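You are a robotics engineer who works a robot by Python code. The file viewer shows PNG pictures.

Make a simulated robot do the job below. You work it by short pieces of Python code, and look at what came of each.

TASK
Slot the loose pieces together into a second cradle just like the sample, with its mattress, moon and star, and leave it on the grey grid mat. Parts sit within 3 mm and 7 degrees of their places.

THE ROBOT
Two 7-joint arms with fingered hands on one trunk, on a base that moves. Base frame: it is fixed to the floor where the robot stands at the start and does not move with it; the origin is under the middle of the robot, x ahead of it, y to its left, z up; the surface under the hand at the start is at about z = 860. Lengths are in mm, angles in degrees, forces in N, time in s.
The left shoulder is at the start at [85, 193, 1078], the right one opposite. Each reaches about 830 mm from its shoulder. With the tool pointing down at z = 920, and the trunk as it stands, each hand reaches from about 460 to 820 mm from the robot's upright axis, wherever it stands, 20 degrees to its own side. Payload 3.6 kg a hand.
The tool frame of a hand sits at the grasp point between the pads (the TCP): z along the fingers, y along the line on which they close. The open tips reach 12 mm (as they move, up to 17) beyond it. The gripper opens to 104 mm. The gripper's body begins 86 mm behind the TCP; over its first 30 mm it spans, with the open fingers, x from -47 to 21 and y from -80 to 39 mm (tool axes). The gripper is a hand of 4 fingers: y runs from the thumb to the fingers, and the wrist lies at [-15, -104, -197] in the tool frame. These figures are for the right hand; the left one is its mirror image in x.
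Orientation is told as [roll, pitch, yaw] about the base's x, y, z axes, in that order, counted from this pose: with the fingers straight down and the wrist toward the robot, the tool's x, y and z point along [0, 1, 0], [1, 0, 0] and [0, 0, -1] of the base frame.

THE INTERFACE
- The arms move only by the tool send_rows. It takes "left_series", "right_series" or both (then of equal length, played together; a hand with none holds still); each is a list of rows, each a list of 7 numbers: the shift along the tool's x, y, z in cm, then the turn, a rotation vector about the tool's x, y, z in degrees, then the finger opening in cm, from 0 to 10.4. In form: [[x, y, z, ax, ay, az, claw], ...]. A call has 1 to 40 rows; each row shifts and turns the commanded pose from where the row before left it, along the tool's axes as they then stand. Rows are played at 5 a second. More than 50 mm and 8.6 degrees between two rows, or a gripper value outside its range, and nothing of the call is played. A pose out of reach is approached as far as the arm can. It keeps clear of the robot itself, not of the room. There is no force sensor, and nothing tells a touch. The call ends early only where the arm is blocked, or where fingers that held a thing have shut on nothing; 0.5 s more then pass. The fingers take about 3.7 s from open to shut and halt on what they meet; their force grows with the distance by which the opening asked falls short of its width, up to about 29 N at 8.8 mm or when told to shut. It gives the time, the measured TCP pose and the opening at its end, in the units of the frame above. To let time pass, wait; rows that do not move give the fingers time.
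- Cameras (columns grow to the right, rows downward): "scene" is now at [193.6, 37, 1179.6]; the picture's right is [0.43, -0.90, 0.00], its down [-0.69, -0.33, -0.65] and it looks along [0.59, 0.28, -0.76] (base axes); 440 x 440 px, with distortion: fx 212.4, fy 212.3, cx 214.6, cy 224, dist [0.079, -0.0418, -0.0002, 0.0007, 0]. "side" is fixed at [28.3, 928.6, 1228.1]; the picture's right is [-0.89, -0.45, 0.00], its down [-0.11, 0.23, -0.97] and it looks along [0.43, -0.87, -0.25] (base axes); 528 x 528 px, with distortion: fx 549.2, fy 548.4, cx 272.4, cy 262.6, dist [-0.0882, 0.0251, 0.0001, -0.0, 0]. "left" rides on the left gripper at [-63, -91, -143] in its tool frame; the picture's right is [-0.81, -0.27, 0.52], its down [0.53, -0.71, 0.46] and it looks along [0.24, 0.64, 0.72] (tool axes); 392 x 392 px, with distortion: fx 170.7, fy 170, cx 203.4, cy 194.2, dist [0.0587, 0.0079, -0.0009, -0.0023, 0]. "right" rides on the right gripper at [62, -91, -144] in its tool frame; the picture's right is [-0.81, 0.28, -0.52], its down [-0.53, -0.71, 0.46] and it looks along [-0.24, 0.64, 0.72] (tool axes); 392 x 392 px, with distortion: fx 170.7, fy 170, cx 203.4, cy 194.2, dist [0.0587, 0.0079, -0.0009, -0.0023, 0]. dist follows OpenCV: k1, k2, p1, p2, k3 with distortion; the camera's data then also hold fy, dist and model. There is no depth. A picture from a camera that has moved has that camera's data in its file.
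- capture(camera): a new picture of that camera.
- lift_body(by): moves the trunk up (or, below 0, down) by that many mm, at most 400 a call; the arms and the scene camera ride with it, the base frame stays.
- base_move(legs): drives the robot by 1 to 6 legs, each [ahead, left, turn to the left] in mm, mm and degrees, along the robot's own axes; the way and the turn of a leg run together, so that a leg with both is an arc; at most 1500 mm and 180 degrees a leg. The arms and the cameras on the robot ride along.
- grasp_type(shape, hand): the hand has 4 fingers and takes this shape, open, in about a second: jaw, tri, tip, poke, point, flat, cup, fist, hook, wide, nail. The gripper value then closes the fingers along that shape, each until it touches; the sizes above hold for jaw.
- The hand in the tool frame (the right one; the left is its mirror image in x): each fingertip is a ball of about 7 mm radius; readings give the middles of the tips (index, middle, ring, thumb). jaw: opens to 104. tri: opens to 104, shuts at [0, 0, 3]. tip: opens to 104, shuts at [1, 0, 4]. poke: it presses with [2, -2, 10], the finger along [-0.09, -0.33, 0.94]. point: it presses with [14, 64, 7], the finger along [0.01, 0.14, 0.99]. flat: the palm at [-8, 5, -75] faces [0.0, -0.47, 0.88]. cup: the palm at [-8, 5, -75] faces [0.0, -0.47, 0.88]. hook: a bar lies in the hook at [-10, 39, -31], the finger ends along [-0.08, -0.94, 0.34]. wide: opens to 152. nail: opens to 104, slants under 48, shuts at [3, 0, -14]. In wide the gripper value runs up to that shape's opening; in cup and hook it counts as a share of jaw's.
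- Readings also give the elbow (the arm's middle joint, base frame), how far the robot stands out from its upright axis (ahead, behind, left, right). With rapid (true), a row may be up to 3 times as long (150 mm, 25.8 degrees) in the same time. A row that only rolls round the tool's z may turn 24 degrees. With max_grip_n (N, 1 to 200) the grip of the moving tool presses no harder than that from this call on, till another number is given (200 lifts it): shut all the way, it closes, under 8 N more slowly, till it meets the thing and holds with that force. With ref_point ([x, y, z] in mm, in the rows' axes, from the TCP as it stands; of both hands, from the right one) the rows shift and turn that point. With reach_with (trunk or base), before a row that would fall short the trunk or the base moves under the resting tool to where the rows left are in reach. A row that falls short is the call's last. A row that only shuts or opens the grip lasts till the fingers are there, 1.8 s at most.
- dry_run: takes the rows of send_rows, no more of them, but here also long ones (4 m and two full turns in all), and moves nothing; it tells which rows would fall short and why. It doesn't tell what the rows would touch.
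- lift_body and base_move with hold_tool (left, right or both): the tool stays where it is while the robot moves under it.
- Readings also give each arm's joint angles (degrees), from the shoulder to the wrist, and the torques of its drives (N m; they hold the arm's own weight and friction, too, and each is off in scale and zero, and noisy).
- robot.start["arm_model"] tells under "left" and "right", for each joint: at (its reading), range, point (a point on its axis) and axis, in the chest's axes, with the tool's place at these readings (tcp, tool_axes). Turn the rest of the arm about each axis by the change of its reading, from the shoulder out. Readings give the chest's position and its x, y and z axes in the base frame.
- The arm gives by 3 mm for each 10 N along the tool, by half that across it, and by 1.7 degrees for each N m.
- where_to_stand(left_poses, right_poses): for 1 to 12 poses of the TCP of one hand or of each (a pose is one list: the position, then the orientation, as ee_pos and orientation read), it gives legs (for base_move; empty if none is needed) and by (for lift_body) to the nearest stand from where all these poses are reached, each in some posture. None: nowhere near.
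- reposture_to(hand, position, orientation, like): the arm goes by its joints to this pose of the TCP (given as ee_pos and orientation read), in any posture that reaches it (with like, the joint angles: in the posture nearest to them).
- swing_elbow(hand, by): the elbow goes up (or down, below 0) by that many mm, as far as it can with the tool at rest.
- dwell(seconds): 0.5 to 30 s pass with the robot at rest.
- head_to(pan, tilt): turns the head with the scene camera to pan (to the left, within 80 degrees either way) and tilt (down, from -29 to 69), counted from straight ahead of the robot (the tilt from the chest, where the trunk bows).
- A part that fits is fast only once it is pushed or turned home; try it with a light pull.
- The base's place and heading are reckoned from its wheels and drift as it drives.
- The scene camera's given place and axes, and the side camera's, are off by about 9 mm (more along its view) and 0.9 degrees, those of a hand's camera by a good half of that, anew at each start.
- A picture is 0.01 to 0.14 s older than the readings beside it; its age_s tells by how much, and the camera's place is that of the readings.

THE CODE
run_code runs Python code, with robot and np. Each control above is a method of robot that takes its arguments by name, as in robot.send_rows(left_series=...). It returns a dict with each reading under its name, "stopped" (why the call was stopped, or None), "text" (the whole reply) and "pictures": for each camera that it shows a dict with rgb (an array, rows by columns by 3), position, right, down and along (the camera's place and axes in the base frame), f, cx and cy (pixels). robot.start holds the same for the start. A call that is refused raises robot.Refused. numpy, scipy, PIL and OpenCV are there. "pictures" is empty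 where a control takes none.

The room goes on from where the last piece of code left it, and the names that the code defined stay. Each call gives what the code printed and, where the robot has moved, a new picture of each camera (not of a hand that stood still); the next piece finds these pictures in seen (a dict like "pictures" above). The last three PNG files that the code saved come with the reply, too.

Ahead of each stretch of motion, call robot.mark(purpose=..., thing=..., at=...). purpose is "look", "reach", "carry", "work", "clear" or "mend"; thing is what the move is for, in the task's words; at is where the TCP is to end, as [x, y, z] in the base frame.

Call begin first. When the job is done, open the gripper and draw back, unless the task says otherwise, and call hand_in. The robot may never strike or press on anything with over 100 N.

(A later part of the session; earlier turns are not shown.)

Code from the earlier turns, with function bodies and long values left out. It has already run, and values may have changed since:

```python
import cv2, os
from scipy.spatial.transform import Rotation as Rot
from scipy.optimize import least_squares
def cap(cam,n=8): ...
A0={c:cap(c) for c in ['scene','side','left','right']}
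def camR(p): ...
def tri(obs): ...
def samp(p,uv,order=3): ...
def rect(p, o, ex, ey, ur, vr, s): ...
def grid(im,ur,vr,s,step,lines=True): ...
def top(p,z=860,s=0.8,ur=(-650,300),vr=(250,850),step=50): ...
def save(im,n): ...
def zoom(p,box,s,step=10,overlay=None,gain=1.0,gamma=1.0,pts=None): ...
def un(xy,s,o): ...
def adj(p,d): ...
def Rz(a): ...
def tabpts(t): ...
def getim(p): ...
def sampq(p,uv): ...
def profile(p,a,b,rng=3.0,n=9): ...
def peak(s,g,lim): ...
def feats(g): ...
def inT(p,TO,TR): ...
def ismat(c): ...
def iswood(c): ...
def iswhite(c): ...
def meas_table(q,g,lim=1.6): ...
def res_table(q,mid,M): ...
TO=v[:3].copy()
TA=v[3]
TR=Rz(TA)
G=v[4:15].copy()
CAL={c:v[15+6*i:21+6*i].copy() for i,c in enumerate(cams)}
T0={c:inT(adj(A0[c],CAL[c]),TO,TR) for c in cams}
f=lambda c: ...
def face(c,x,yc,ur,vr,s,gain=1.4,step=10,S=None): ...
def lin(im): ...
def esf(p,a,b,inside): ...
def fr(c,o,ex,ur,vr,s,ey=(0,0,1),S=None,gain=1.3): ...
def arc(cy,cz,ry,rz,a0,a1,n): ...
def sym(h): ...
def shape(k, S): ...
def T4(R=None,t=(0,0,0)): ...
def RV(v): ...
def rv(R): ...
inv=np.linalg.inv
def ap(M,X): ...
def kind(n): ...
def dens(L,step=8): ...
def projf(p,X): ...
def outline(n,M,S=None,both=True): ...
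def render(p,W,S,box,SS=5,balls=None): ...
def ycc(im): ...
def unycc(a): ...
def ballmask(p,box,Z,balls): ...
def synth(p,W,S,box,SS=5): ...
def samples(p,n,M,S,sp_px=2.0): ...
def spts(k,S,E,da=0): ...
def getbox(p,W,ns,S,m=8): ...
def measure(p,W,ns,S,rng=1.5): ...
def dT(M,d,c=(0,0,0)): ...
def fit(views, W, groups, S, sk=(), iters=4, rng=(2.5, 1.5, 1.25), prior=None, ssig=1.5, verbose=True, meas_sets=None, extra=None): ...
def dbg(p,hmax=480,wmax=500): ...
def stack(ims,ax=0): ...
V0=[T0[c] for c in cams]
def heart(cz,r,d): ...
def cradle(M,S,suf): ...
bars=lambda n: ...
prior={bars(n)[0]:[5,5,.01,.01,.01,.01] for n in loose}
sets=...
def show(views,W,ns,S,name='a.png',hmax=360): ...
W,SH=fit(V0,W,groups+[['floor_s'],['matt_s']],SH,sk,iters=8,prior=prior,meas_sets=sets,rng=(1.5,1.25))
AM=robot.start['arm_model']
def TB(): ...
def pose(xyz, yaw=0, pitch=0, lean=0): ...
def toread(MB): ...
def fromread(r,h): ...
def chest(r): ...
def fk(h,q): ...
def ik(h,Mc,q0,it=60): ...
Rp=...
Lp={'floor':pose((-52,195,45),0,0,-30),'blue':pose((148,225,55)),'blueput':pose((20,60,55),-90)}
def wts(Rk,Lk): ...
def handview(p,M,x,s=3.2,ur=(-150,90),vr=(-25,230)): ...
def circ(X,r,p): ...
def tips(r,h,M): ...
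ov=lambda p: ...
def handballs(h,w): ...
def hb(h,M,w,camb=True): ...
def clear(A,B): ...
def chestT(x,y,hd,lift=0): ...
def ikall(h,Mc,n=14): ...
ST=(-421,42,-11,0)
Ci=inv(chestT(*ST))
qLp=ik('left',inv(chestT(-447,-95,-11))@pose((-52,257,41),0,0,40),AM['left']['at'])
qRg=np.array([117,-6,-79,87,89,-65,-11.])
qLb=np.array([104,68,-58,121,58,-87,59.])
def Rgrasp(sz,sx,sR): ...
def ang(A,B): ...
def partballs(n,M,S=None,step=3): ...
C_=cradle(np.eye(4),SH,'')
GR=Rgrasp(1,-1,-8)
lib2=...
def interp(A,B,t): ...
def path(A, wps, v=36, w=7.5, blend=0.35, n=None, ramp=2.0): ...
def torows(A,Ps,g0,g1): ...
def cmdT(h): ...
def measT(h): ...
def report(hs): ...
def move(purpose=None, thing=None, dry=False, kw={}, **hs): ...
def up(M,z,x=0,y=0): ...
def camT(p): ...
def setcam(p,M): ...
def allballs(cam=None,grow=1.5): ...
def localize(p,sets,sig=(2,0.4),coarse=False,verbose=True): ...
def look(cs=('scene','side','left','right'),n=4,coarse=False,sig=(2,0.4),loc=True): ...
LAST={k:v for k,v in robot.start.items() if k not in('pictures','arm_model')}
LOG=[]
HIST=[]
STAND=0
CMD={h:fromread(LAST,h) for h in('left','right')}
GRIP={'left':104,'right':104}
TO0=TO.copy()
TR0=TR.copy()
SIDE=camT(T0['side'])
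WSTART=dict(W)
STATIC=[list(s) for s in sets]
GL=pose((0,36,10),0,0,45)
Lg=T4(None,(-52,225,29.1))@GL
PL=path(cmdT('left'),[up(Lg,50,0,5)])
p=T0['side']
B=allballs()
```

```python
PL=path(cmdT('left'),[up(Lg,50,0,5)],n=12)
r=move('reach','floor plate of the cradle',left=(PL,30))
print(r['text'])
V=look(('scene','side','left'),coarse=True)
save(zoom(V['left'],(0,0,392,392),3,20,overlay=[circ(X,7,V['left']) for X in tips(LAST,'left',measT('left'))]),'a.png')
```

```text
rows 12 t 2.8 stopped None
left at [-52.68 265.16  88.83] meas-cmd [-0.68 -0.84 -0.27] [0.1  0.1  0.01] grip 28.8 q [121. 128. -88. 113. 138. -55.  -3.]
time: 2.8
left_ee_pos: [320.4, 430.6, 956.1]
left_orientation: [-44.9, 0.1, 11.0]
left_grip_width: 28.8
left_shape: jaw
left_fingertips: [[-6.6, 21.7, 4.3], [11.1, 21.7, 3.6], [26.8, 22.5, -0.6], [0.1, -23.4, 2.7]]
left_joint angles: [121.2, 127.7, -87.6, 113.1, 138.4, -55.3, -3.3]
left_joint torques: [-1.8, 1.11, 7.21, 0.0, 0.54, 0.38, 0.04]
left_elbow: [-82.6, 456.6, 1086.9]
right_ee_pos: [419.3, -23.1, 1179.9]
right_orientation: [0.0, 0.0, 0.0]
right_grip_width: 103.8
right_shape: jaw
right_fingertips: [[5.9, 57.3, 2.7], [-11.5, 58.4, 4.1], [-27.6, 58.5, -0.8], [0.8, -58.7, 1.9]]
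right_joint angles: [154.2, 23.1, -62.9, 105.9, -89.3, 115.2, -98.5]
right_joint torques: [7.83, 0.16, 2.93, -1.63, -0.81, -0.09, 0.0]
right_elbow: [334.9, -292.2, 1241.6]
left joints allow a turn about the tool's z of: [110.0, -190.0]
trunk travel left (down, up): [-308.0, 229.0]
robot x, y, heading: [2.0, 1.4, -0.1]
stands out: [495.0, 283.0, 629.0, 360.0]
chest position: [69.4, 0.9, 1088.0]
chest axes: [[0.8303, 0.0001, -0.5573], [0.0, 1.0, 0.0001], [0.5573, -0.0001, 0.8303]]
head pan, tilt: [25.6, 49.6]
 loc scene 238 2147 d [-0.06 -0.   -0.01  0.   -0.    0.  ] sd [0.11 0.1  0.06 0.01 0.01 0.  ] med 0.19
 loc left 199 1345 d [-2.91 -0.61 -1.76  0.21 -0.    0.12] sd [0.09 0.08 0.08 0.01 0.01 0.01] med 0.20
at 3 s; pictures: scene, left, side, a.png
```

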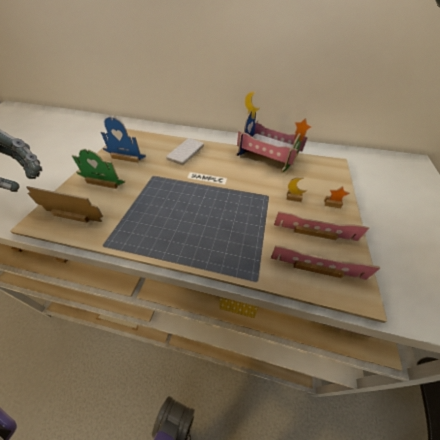

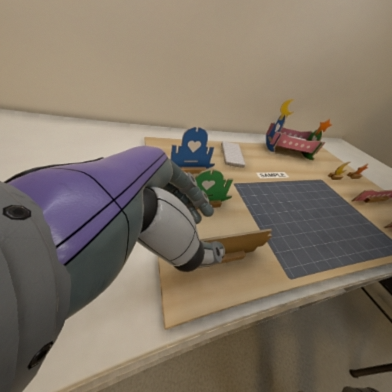

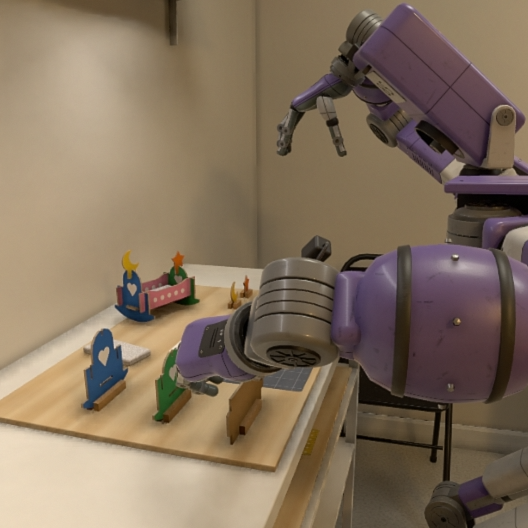

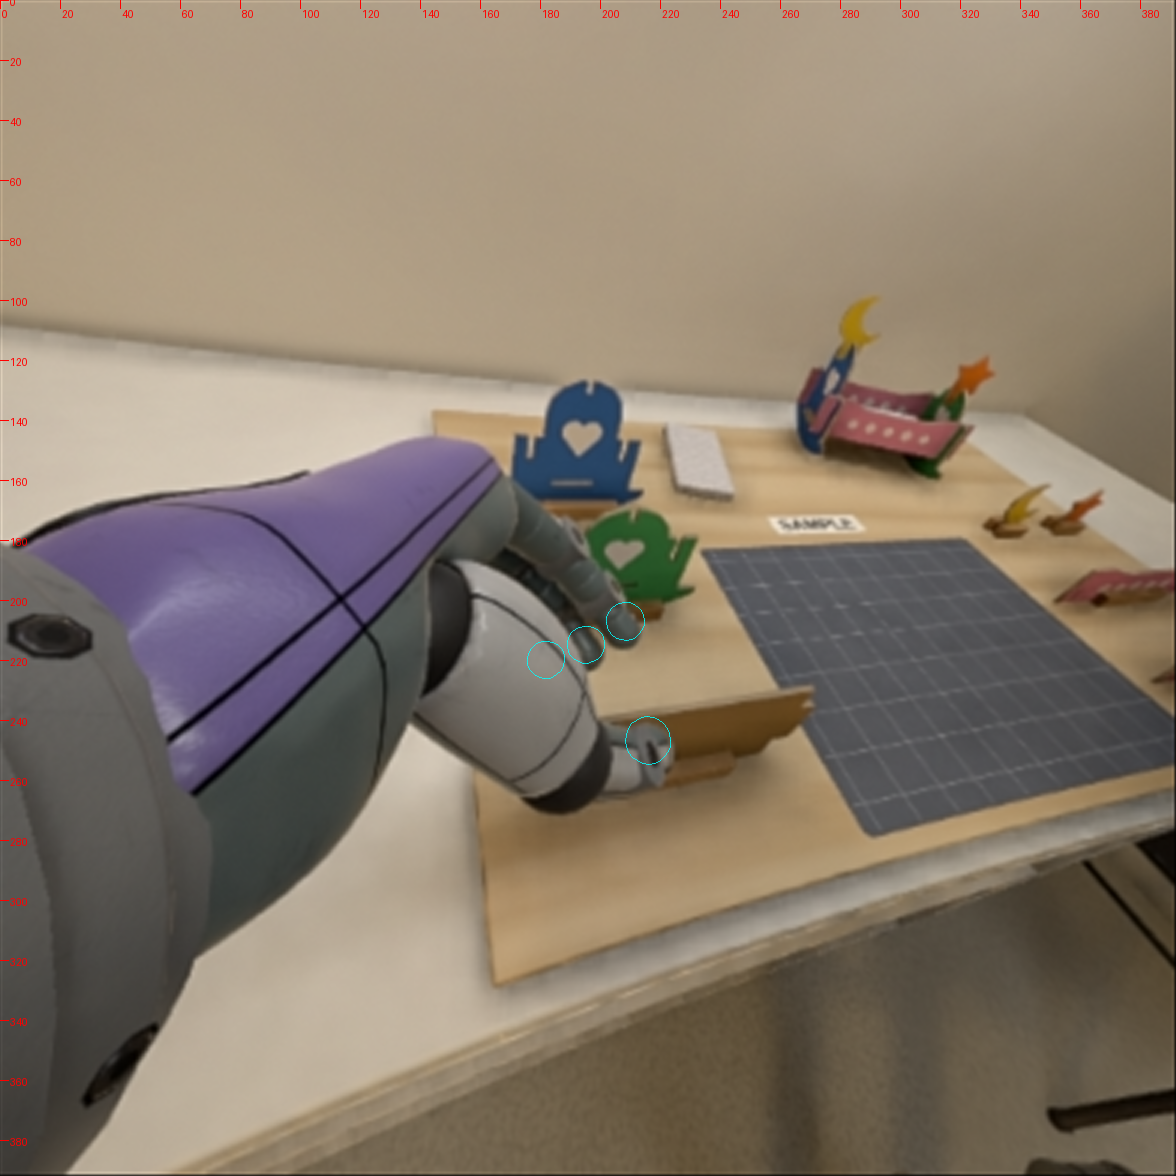

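```python
def rawT(e): return T4(camR(e),e['position'])
for e in HIST:
    if e['cam']=='left': X=inv(fromread(e['read'],'left'))@rawT(e);print(X[:3,3],rv(X))
TBS={0:np.r_[TO,TA]}
def calib(verbose=True,pn=(0.4,0.08)):
    global TO,TR,TA
    st=sorted(TBS);cs=['scene','left','right'];E=[]
    for e in HIST:
        if e.get('bad') or any(f['cam']==e['cam'] and f['stand']==e['stand'] and np.linalg.norm(f['position']-e['position'])<3 and np.linalg.norm(f['along']-e['along'])<0.02 for f in E): continue
        E.append(e)
    Ls=[np.linalg.cholesky(inv(inv(e['H']+np.eye(6)*1e-4)*2+np.diag(np.repeat(pn,3)**2))).T for e in E]
    def res(v):
        tb={s:T4(Rz(v[18+4*i+3]),v[18+4*i:21+4*i]) for i,s in enumerate(st)};o=[]
        for e,L in zip(E,Ls):
            d=v[6*cs.index(e['cam']):][:6];Dm=inv(T4(e['R'],e['C']))@inv(tb[e['stand']])@rawT(e)@T4(RV(d[3:]),d[:3]);o.append(L@np.r_[Dm[:3,3],rv(Dm)])
        for i in range(3): o.append(v[6*i:6*i+6]/np.array([5,5,7,.5,.5,.5])/(1 if i==0 else .55))
        Dm=inv(rawT(A0['side']))@tb[0]@SIDE;o.append(np.r_[Dm[:3,3],rv(Dm)]/np.array([5,5,7,.5,.5,.5]))
        for s,p,X,uv in TIPOBS: o.append((projf(p,ap(inv(tb[s]),X)[None])[0]-uv)/0.9)
        for i in range(1,len(st)): o.append([(v[20+4*i]-v[20])/0.3])
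        return np.concatenate(o)
    r=least_squares(res,np.concatenate([CAL[c] for c in cs]+[TBS[s] for s in st]),loss='soft_l1',f_scale=2.5)
    sd=np.sqrt(np.diag(inv(r.jac.T@r.jac)))
    for i,c in enumerate(cs): CAL[c]=r.x[6*i:6*i+6]
    for i,s in enumerate(st): TBS[s]=r.x[18+4*i:22+4*i]
    TO=TBS[STAND][:3].copy();TA=TBS[STAND][3];TR=Rz(TA)
    if verbose:
        print('TB',TBS,'sd',sd[-4:]);[print(c,CAL[c],sd[6*i:6*i+6]) for i,c in enumerate(cs)];print('rms',[(e['cam'][0],round(float(np.sqrt((r.fun[6*i:6*i+6]**2).mean())),1)) for i,e in enumerate(E)])
TIPOBS=[]
tl_=ap(fromread(robot.start,'left'),[[-6,58.5,3],[11,58.5,4],[28,60,0],[0,-59.5,2]]);tr_=ap(fromread(robot.start,'right'),[[0,-59.5,2]])
for X,uv in zip(np.vstack([tl_,tr_]),[(198,168.6),(188.2,170.8),(177.8,168),(288.8,172.3),(341,152)]): TIPOBS.append((0,T0['side'],X,np.array(uv)))
calib()
V1=V
W2,S2=fit(V0[:3]+[V['left']],W,[['blue'],['green'],['floor']],SH,['t','sw','hw','hz','hh','sb','sy','sh','ew','fw','tw','fl','tl','tc','td','ch'],iters=6,prior=prior,meas_sets=[['blue','green'],['floor']],rng=(1.25,))
save(zoom(V['left'],(160,120,280,270),8,10),'a.png')
save(zoom(V['scene'],(0,110,140,230),8,10,overlay=[circ(X,7,V['scene']) for X in tips(LAST,'left',measT('left'))]),'b.png')
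```

```text
[ -62.2  -91.9 -145.5] [ -33.31  -48.36 -142.43]
[ -62.5   -92.14 -144.45] [ -33.45  -48.26 -142.44]
TB {0: array([423.78, 177.72, 868.32,  10.84])} sd [0.7  0.82 0.44 0.1 ]
scene [ 5.46  5.6  -4.38 -0.5   0.82  0.08] [1.01 0.69 0.67 0.08 0.1  0.11]
left [-3.21 -0.56  6.91 -0.24  0.34 -0.02] [0.75 0.67 0.69 0.06 0.08 0.09]
right [ 5.99 -0.56 -1.25 -0.07  0.27  0.18] [0.93 0.85 0.85 0.1  0.1  0.11]
rms [('s', 0.1), ('l', 0.9), ('r', 0.2), ('l', 0.8)]
  views [('scene', 459, 0.07), ('side', 524, 0.07), ('left', 337, 0.05), ('left', 325, 0.06)] last step 0.28
   blue t [147.95 224.74  -0.2 ] rv [-0.14 -0.17 -0.14] d [ 0.    0.02 -0.    0.02 -0.    0.03] sd [0.1  0.12 0.06 0.1  0.09 0.08]
   green t [ 47.95 224.86  -0.1 ] rv [-0.13 -0.19 -0.15] d [-0.04 -0.09  0.01 -0.08  0.02 -0.02] sd [0.1  0.15 0.08 0.15 0.11 0.08]
   floor t [-52.05 224.89  29.32] rv [-0.07 -0.25 -0.04] d [-0.05 -0.01  0.15 -0.   -0.08 -0.05] sd [0.05 0.11 0.16 0.1  0.14 0.04]
   t 3.19(0.05), sw 3.84(0.19), hw 31.13(0.96), hz 26.49(0.15), hh 3.47(0.27), sb 45.01(0.38), sy 31.84(0.10), sh 61.16(0.11), ew 42.34(0.06), fw 59.01(0.37), tw 29.65(0.51), fl 115.41(0.31), tl 9.61(0.21), tc 1.27(0.78), td 7.73(0.39), ch 1.19(0.34)
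at 3 s; pictures: a.png, b.png
```

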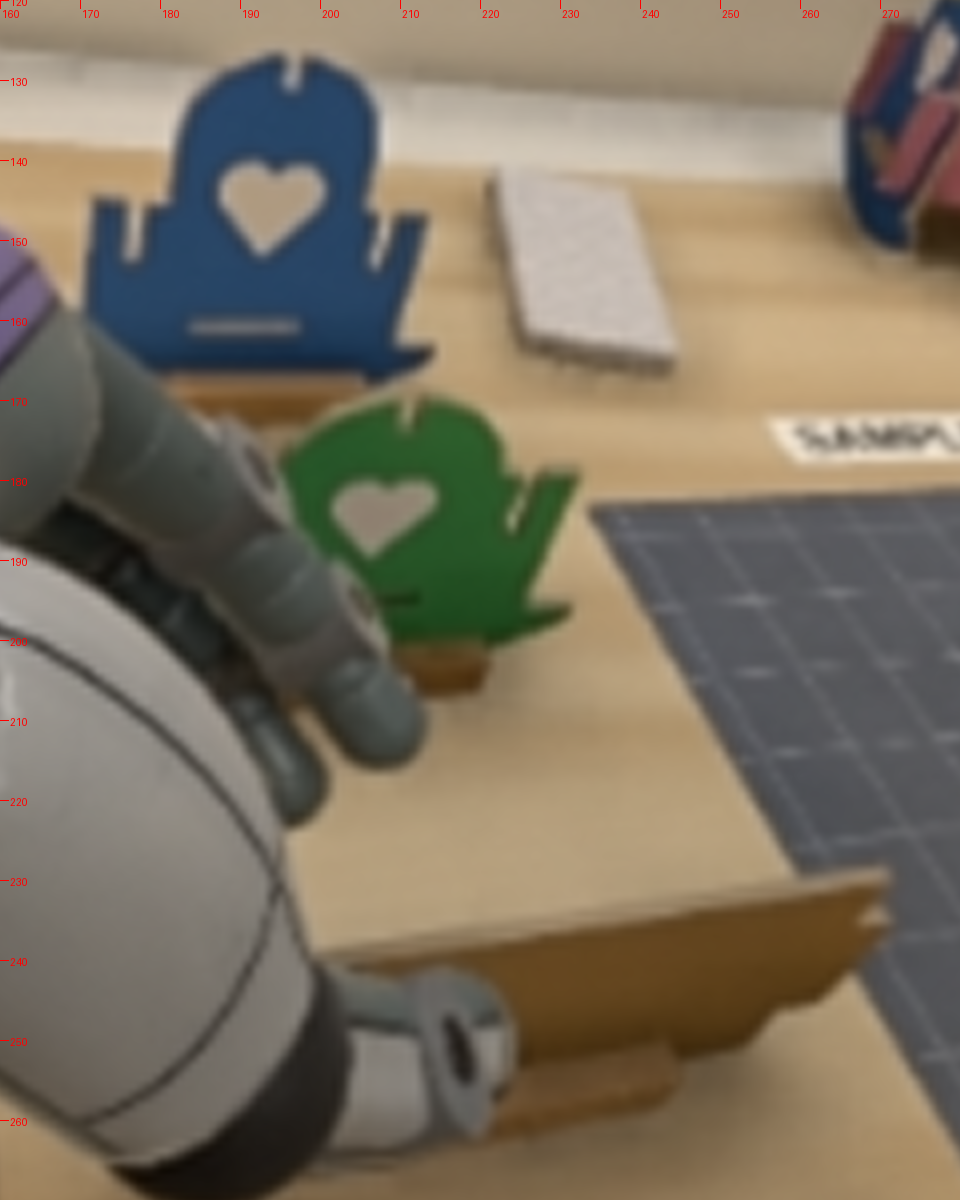

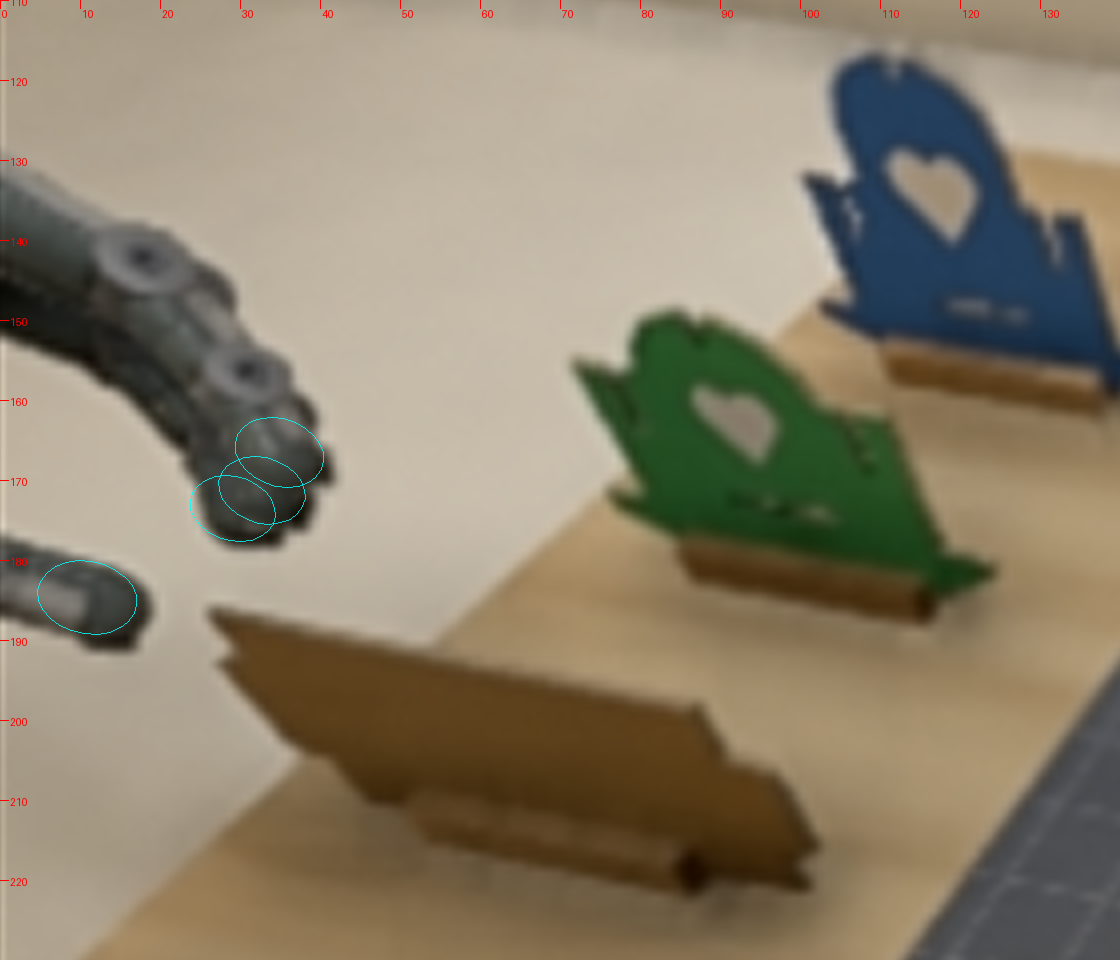

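```python
W,SH=W2,S2
def handballs(h,w):
    f=w/104;B=[]
    def seg(a,b,r0,r1,n):
        for t in np.linspace(0,1,n): B.append([*(np.array(a)*(1-t)+np.array(b)*t),r0+(r1-r0)*t])
    ty=w/2+7
    for mcp,xp,xd,xt,zt,py in[((14,15,-72),15+5*f,10+3*f,6,3.5,24),((-10,24,-78),-9,-10,-11,4,32),((-34,23,-78),-34,-31,-27.5,0,30)]:
        pip=(xp,py+23*f,-32-6*f);dip=(xd,ty+8*(1-f),-12-2*f);tip=(xt,ty,zt)
        seg(mcp,pip,10,9.5,6);seg(pip,dip,9,8.5,4);seg(dip,tip,8.5,7.3,4)
    mid=(2,-46,-48+6*(1-f));dip=(0,-ty-13+17*f,-12-5*f)
    seg((4,-33,-86),mid,16,13,5);seg(mid,dip,11,9,5);seg(dip,(0,-ty-.5,2.5),11,7.8,4)
    for x in(-28,-12,3): seg((x,12,-87),(x*0.6-5,-45,-119),19,28,7)
    seg((-15,-62,-142),(-15,-104,-197),43,52,4)
    B=np.array(B)
    if h=='left': B[:,0]*=-1
    return B
PL=path(cmdT('left'),[up(Lg,0,0.6,0)],v=20)
r=move('reach','floor plate of the cradle',left=(PL+[PL[-1]],[30]*(len(PL)-2)+[24,18,0]))
print(LAST['left_fingertips'])
STATIC=[list(s) for s in sets];STATIC[1]=bars('floor')
V=look(('scene','side','left'))
W2,_=fit([V[c] for c in V],W,[['floor']],SH)
save(zoom(V['left'],(140,140,340,320),6,10,overlay=outline('floor',W2['floor'])),'a.png')
```

```text
rows 6 t 5.8 stopped None
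left at [-49.19 260.38  40.18] meas-cmd [ 2.21 -0.62  1.08] [ 0.1  -0.1   0.16] grip 0.0 q [123. 127. -97. 114. 138. -49.  -9.]
[[-7.1, 3.0, 3.5], [8.9, 3.9, 3.8], [26.9, 4.2, -0.6], [-0.4, -7.7, 0.2]]
 loc scene 238 2020 d [ 0.07  0.09 -0.02 -0.01  0.01 -0.01] sd [0.12 0.1  0.06 0.01 0.01 0.01] med 0.19
 loc left 177 1397 d [-0.5  -0.65  0.61  0.01 -0.05  0.07] sd [0.07 0.07 0.07 0.01 0.01 0.01] med 0.22
  views [('scene', 91, 0.06), ('side', 13, 0.08), ('left', 118, 0.06)] last step 0.03
   floor t [-52.18 224.29  29.69] rv [ 0.4  -0.56  0.44] d [-0.13 -0.61  0.37  0.47 -0.31  0.48] sd [0.15 0.14 0.28 0.21 0.16 0.13]
at 6 s; pictures: scene, left, side, a.png
```

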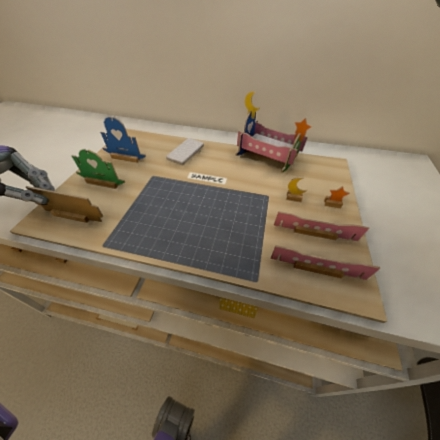

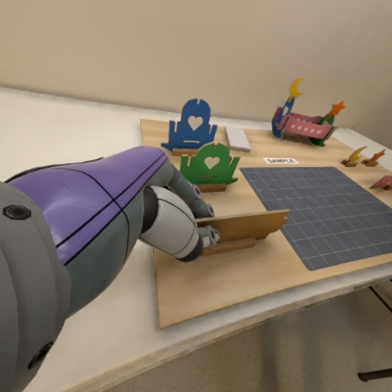

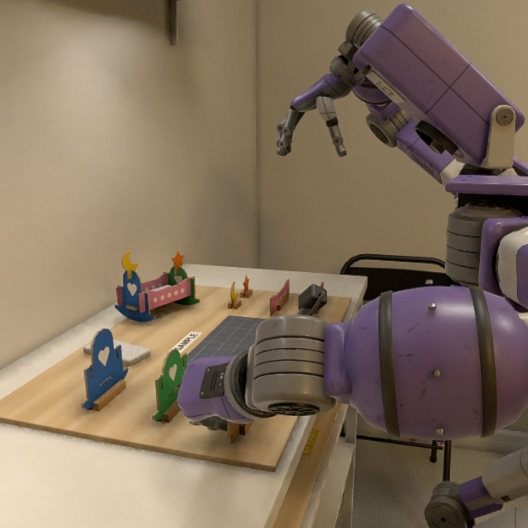

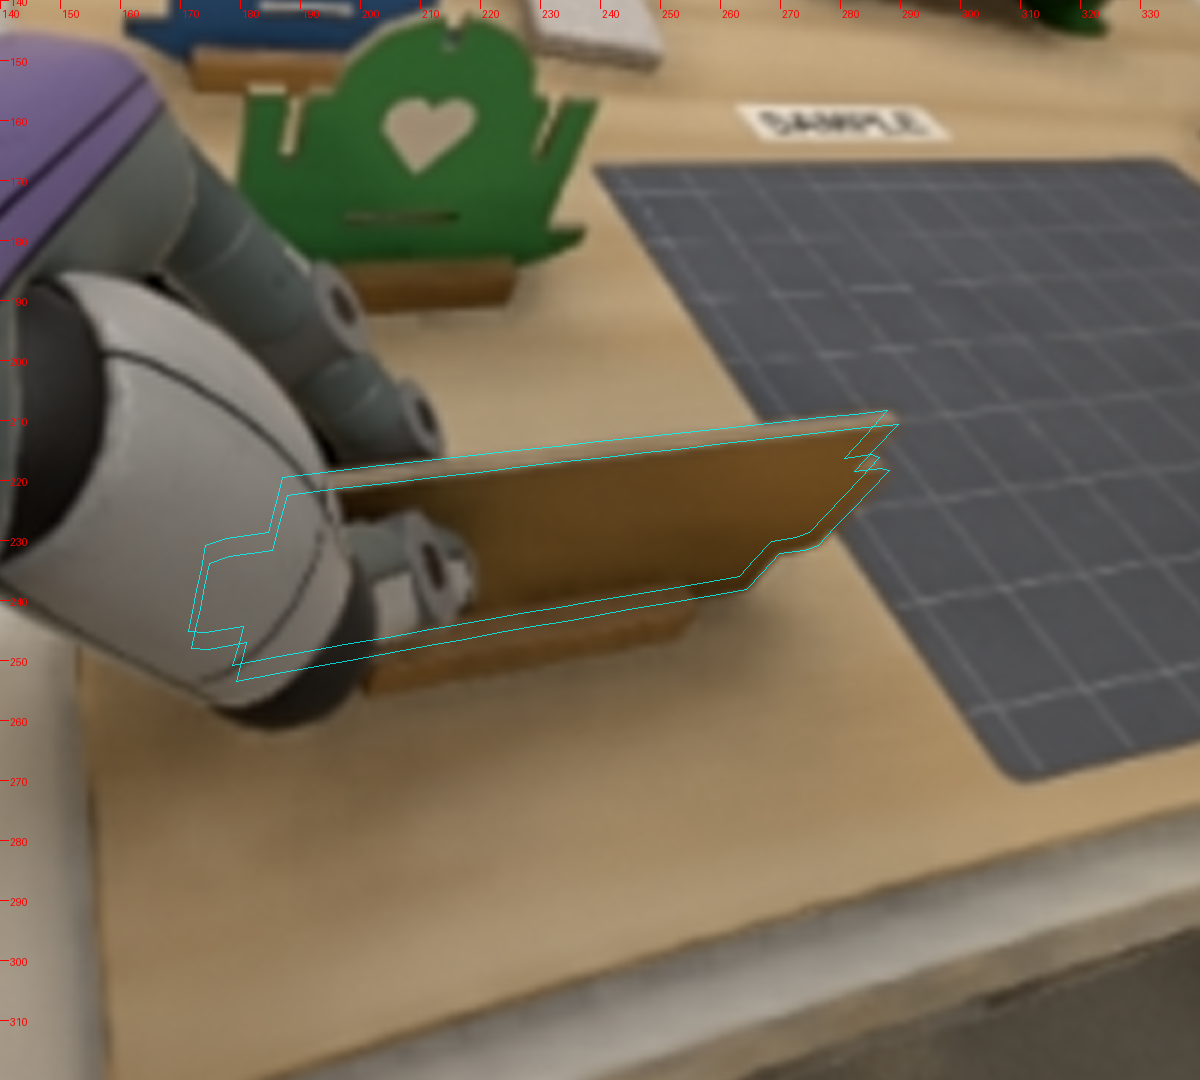

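```python
V2=V;W=W2;INH={'floor':inv(measT('left'))@W['floor']}
A=cmdT('left')
PL=[up(A,1,2.2)]+path(up(A,1,2.2),[up(A,22,2.2),up(A,110,10,-20)],v=[8,30])
r=move('carry','floor plate of the cradle',kw=dict(max_grip_n=14),left=(PL,0))
print(LAST['left_fingertips'])
W['floor']=measT('left')@INH['floor']
V=look(('scene','side','left'))
W2,_=fit([V[c] for c in V],W,[['floor']],SH,iters=8,rng=(4,4,3,2,1.25))
save(zoom(V['left'],(140,140,340,320),6,10,overlay=outline('floor',W2['floor'])),'a.png')
save(zoom(V['scene'],(0,60,200,240),6,10,overlay=outline('floor',W2['floor'])),'b.png')
```

```text
rows 9 t 8.0 stopped None
left at [-43.31 240.01 149.58] meas-cmd [-1.91 -0.99  0.48] [0.2  0.1  0.26] grip 0.4 q [118. 125. -74. 116. 137. -58.  10.]
[[-3.6, 4.5, 4.2], [11.2, 3.7, 3.7], [26.7, 3.1, -1.3], [0.8, -8.6, 1.5]]
 loc scene 240 2024 d [-0.04  0.08 -0.02 -0.01  0.01  0.  ] sd [0.12 0.1  0.06 0.01 0.01 0.01] med 0.19
 loc left 172 1147 d [-1.72  1.6  -0.23  0.13 -0.03  0.11] sd [0.15 0.17 0.13 0.02 0.02 0.01] med 0.19
  views [('scene', 139, 0.07), ('side', 39, 0.1), ('left', 134, 0.09)] last step 0.13
   floor t [-46.82 204.64 137.52] rv [2.74 3.89 0.94] d [-0.54  0.71 -1.52  2.22  4.26  0.43] sd [0.07 0.12 0.1  0.1  0.08 0.07]
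at 8 s; pictures: scene, left, side, a.png, b.png
```

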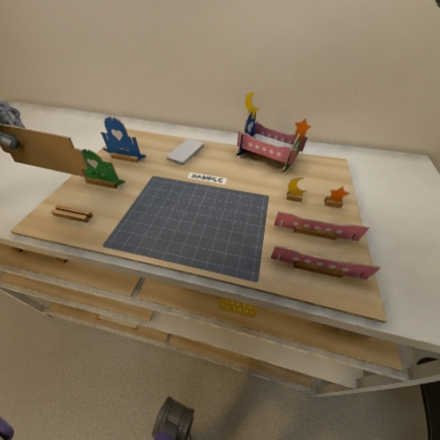

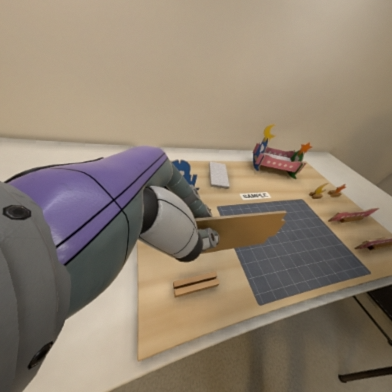

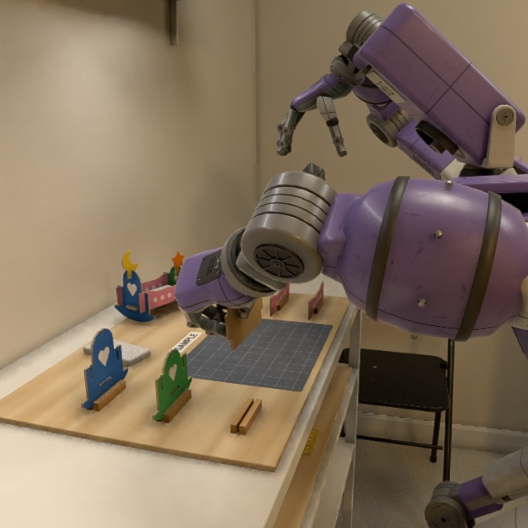

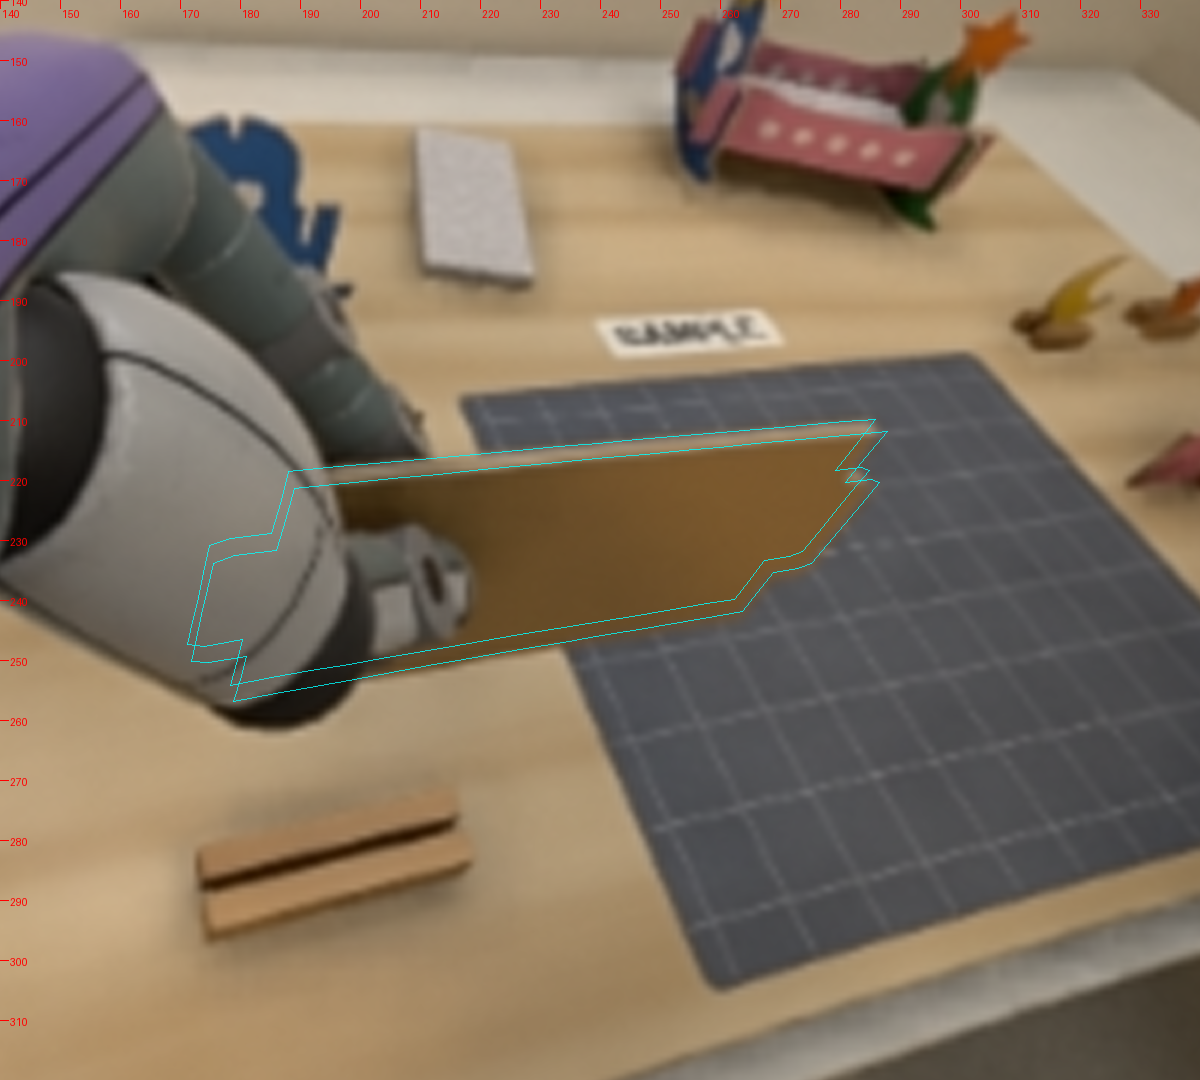

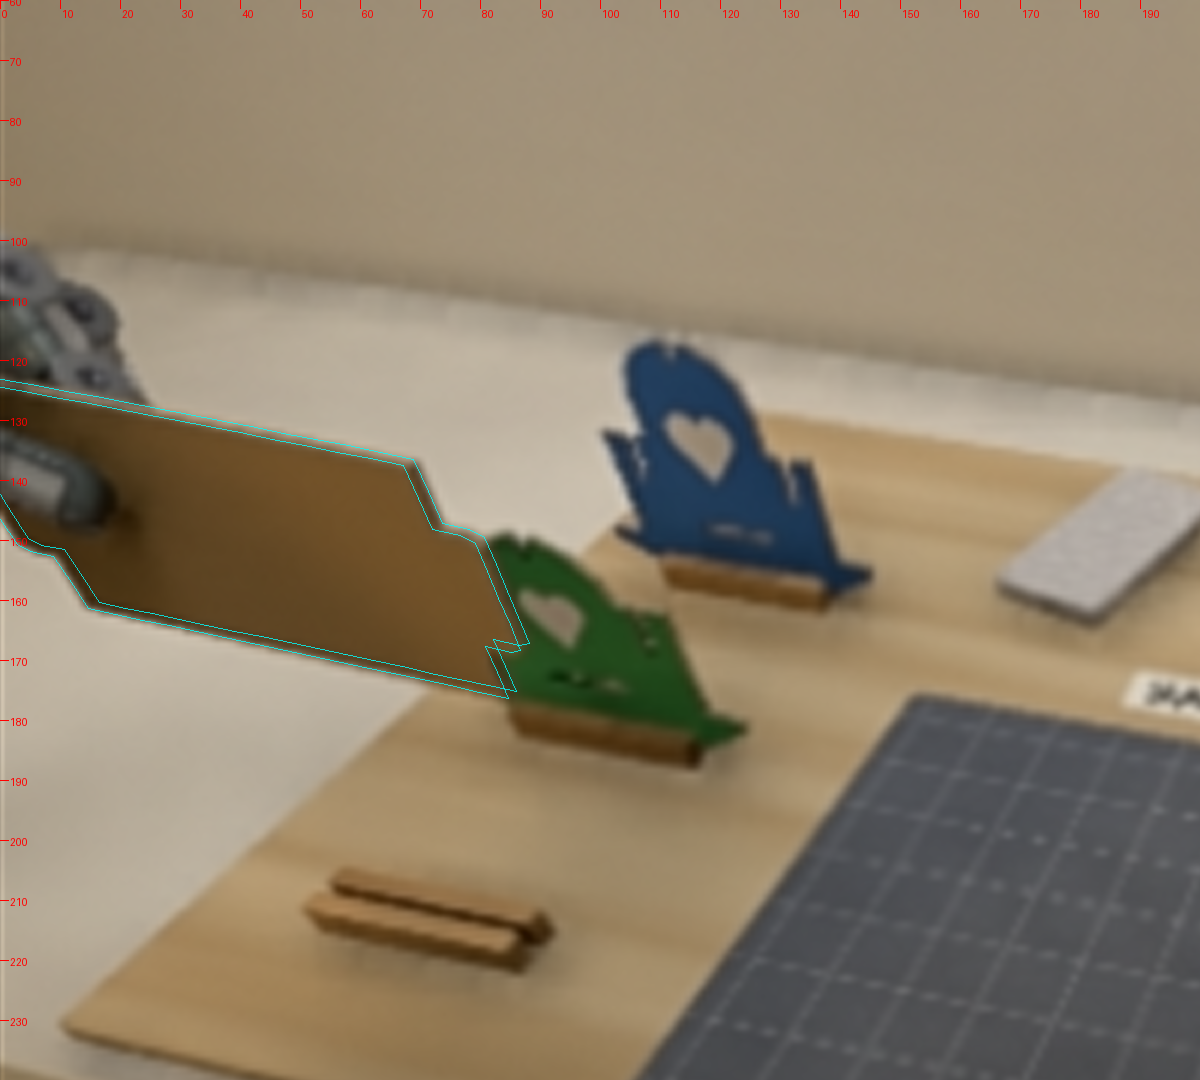

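```python
V3=V;W=W2
for e in HIST:
    if e['cam']=='left':
        Tc=TB()@T4(e['R'],e['C']);X=inv(fromread(e['read'],'left'))@Tc;Y=inv(e['cmd']['left'])@Tc;Z=inv(chest(e['read'])@fk('left',e['read']['left_joint angles'])[0])@Tc
        print(X[:3,3],rv(X),'|',Y[:3,3],rv(Y),'|',Z[:3,3],rv(Z))
calib(pn=(0.8,0.1))
Wt=dict(W);Wt['floor']=WSTART['floor']
Wt,S2=fit(V0[:3]+[V1['left'],V2['left']],Wt,[['blue'],['green']],SH,['t','sw','hw','hz','hh','sb','sy','sh','ew','td','ch','rz2','rz3','rw','rw2','aw','blueH','greenH','bluehc','greenhc','bluehy','greenhy','bluehs','greenhs'],iters=6,prior=prior,rng=(1.25,))
W['blue']=Wt['blue'];W['green']=Wt['green'];SH=S2
W,SH=fit([V3[c] for c in V3],W,[['floor']],SH,['fw','tw','fl','tl','tc'],iters=6,rng=(1.25,),ssig=0.5)
Wb,Sb=fit([V3[c] for c in V3],W,[['bar_floorn'],['bar_floorf']],SH,['bt','bh','bl'],iters=6,rng=(1.25,),prior={k:[2,2,.01,.01,.01,.01] for k in bars('floor')})
save(np.hstack([fr('left',ap(W['green'],[-1.6,0,0]),(0,-1,0),(-60,60),(0,100),6,S=V2,gain=1.6),fr('left',ap(W['blue'],[-1.6,0,0]),(0,-1,0),(-60,60),(0,100),6,S=V1,gain=1.6)]),'a.png')
F=W['floor'];save(np.hstack([fr(c,ap(F,[-1.6,0,0]),-F[:3,1],(20,80),(-40,40),11,ey=F[:3,2],S=V3,gain=1.6) for c in('left','scene')]),'b.png')
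```

```text
[ -58.97  -86.1  -141.89] [ -32.96  -47.91 -142.69] | [ -58.97  -86.1  -141.89] [ -32.96  -47.91 -142.69] | [ -59.07  -87.15 -142.39] [ -33.01  -47.96 -142.63]
[ -57.91  -86.46 -141.8 ] [ -33.06  -47.88 -142.55] | [ -58.68  -86.91 -141.01] [ -33.2   -47.75 -142.59] | [ -58.91  -87.23 -141.55] [ -32.98  -47.81 -142.6 ]
[ -58.01  -86.29 -141.24] [ -32.93  -47.88 -142.58] | [ -59.52  -84.49 -141.18] [ -33.13  -48.08 -142.52] | [ -58.85  -87.05 -141.1 ] [ -32.9   -47.91 -142.6 ]
[ -57.56  -85.46 -141.44] [ -32.91  -47.91 -142.51] | [ -59.47  -87.39 -140.71] [ -33.33  -47.96 -142.61] | [ -58.38  -87.88 -141.14] [ -32.97  -48.08 -142.54]
TB {0: array([423.46, 178.39, 868.15,  10.87])} sd [0.8  1.08 0.46 0.11]
scene [ 4.78  5.6  -4.2  -0.49  0.79  0.06] [1.43 0.98 0.97 0.1  0.12 0.13]
left [-4.16  0.08  6.71 -0.2   0.3   0.  ] [1.   0.78 0.87 0.05 0.08 0.09]
right [ 5.08 -0.6  -1.38 -0.06  0.25  0.15] [1.29 1.06 1.16 0.11 0.11 0.12]
rms [('s', 0.2), ('l', 1.0), ('r', 0.2), ('l', 0.3), ('l', 0.5), ('l', 1.1)]
  views [('scene', 327, 0.07), ('side', 400, 0.08), ('left', 248, 0.06), ('left', 246, 0.06), ('left', 403, 0.08)] last step 0.32
   blue t [147.91 224.64  -0.25] rv [-0.1  -0.1  -0.06] d [-0.04 -0.11 -0.05  0.04  0.07  0.08] sd [0.12 0.09 0.12 0.08 0.11 0.08]
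   green t [ 47.87 224.77  -0.14] rv [-0.02 -0.11 -0.13] d [-0.08 -0.09 -0.04  0.11  0.07  0.02] sd [0.12 0.12 0.13 0.12 0.12 0.08]
   t 3.15(0.06), sw 3.62(0.12), hw 31.06(0.74), hz 26.46(0.14), hh 3.50(0.19), sb 45.17(0.35), sy 31.81(0.06), sh 61.25(0.14), ew 42.45(0.05), td 7.75(0.23), ch 1.12(0.24), rz2 20.42(0.21), rz3 20.88(0.22), rw 55.50(0.56), rw2 55.02(0.64), aw 24.39(0.06), blueH 99.37(0.15), greenH 81.23(0.16), bluehc 66.11(0.17), greenhc 55.36(0.19), bluehy 7.12(0.06), greenhy 6.01(0.06), bluehs 18.87(0.35), greenhs 15.85(0.44)
  views [('scene', 143, 0.05), ('side', 37, 0.05), ('left', 136, 0.06)] last step 0.05
   floor t [-46.8  204.61 137.21] rv [3.03 4.36 1.01] d [ 0.02 -0.02 -0.31  0.29  0.47  0.07] sd [0.08 0.15 0.1  0.12 0.17 0.08]
   fw 58.80(0.19), tw 29.81(0.29), fl 115.15(0.30), tl 9.81(0.19), tc 1.27(0.39)
  views [('scene', 115, 0.07), ('side', 114, 0.08), ('left', 38, 0.07)] last step 0.04
   bar_floorn t [-57.69 224.92  -0.4 ] rv [ 0. -0.  0.] d [-0.06 -0.12  0.   -0.   -0.    0.  ] sd [0.07 0.18 0.01 0.01 0.01 0.01]
   bar_floorf t [-46.37 224.86  -0.4 ] rv [ 0. -0. -0.] d [-1.14 -0.18  0.   -0.    0.    0.  ] sd [0.1  0.2  0.01 0.01 0.01 0.01]
   bt 7.64(0.09), bh 11.76(0.13), bl 69.02(0.28)
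at 8 s; pictures: a.png, b.png
```

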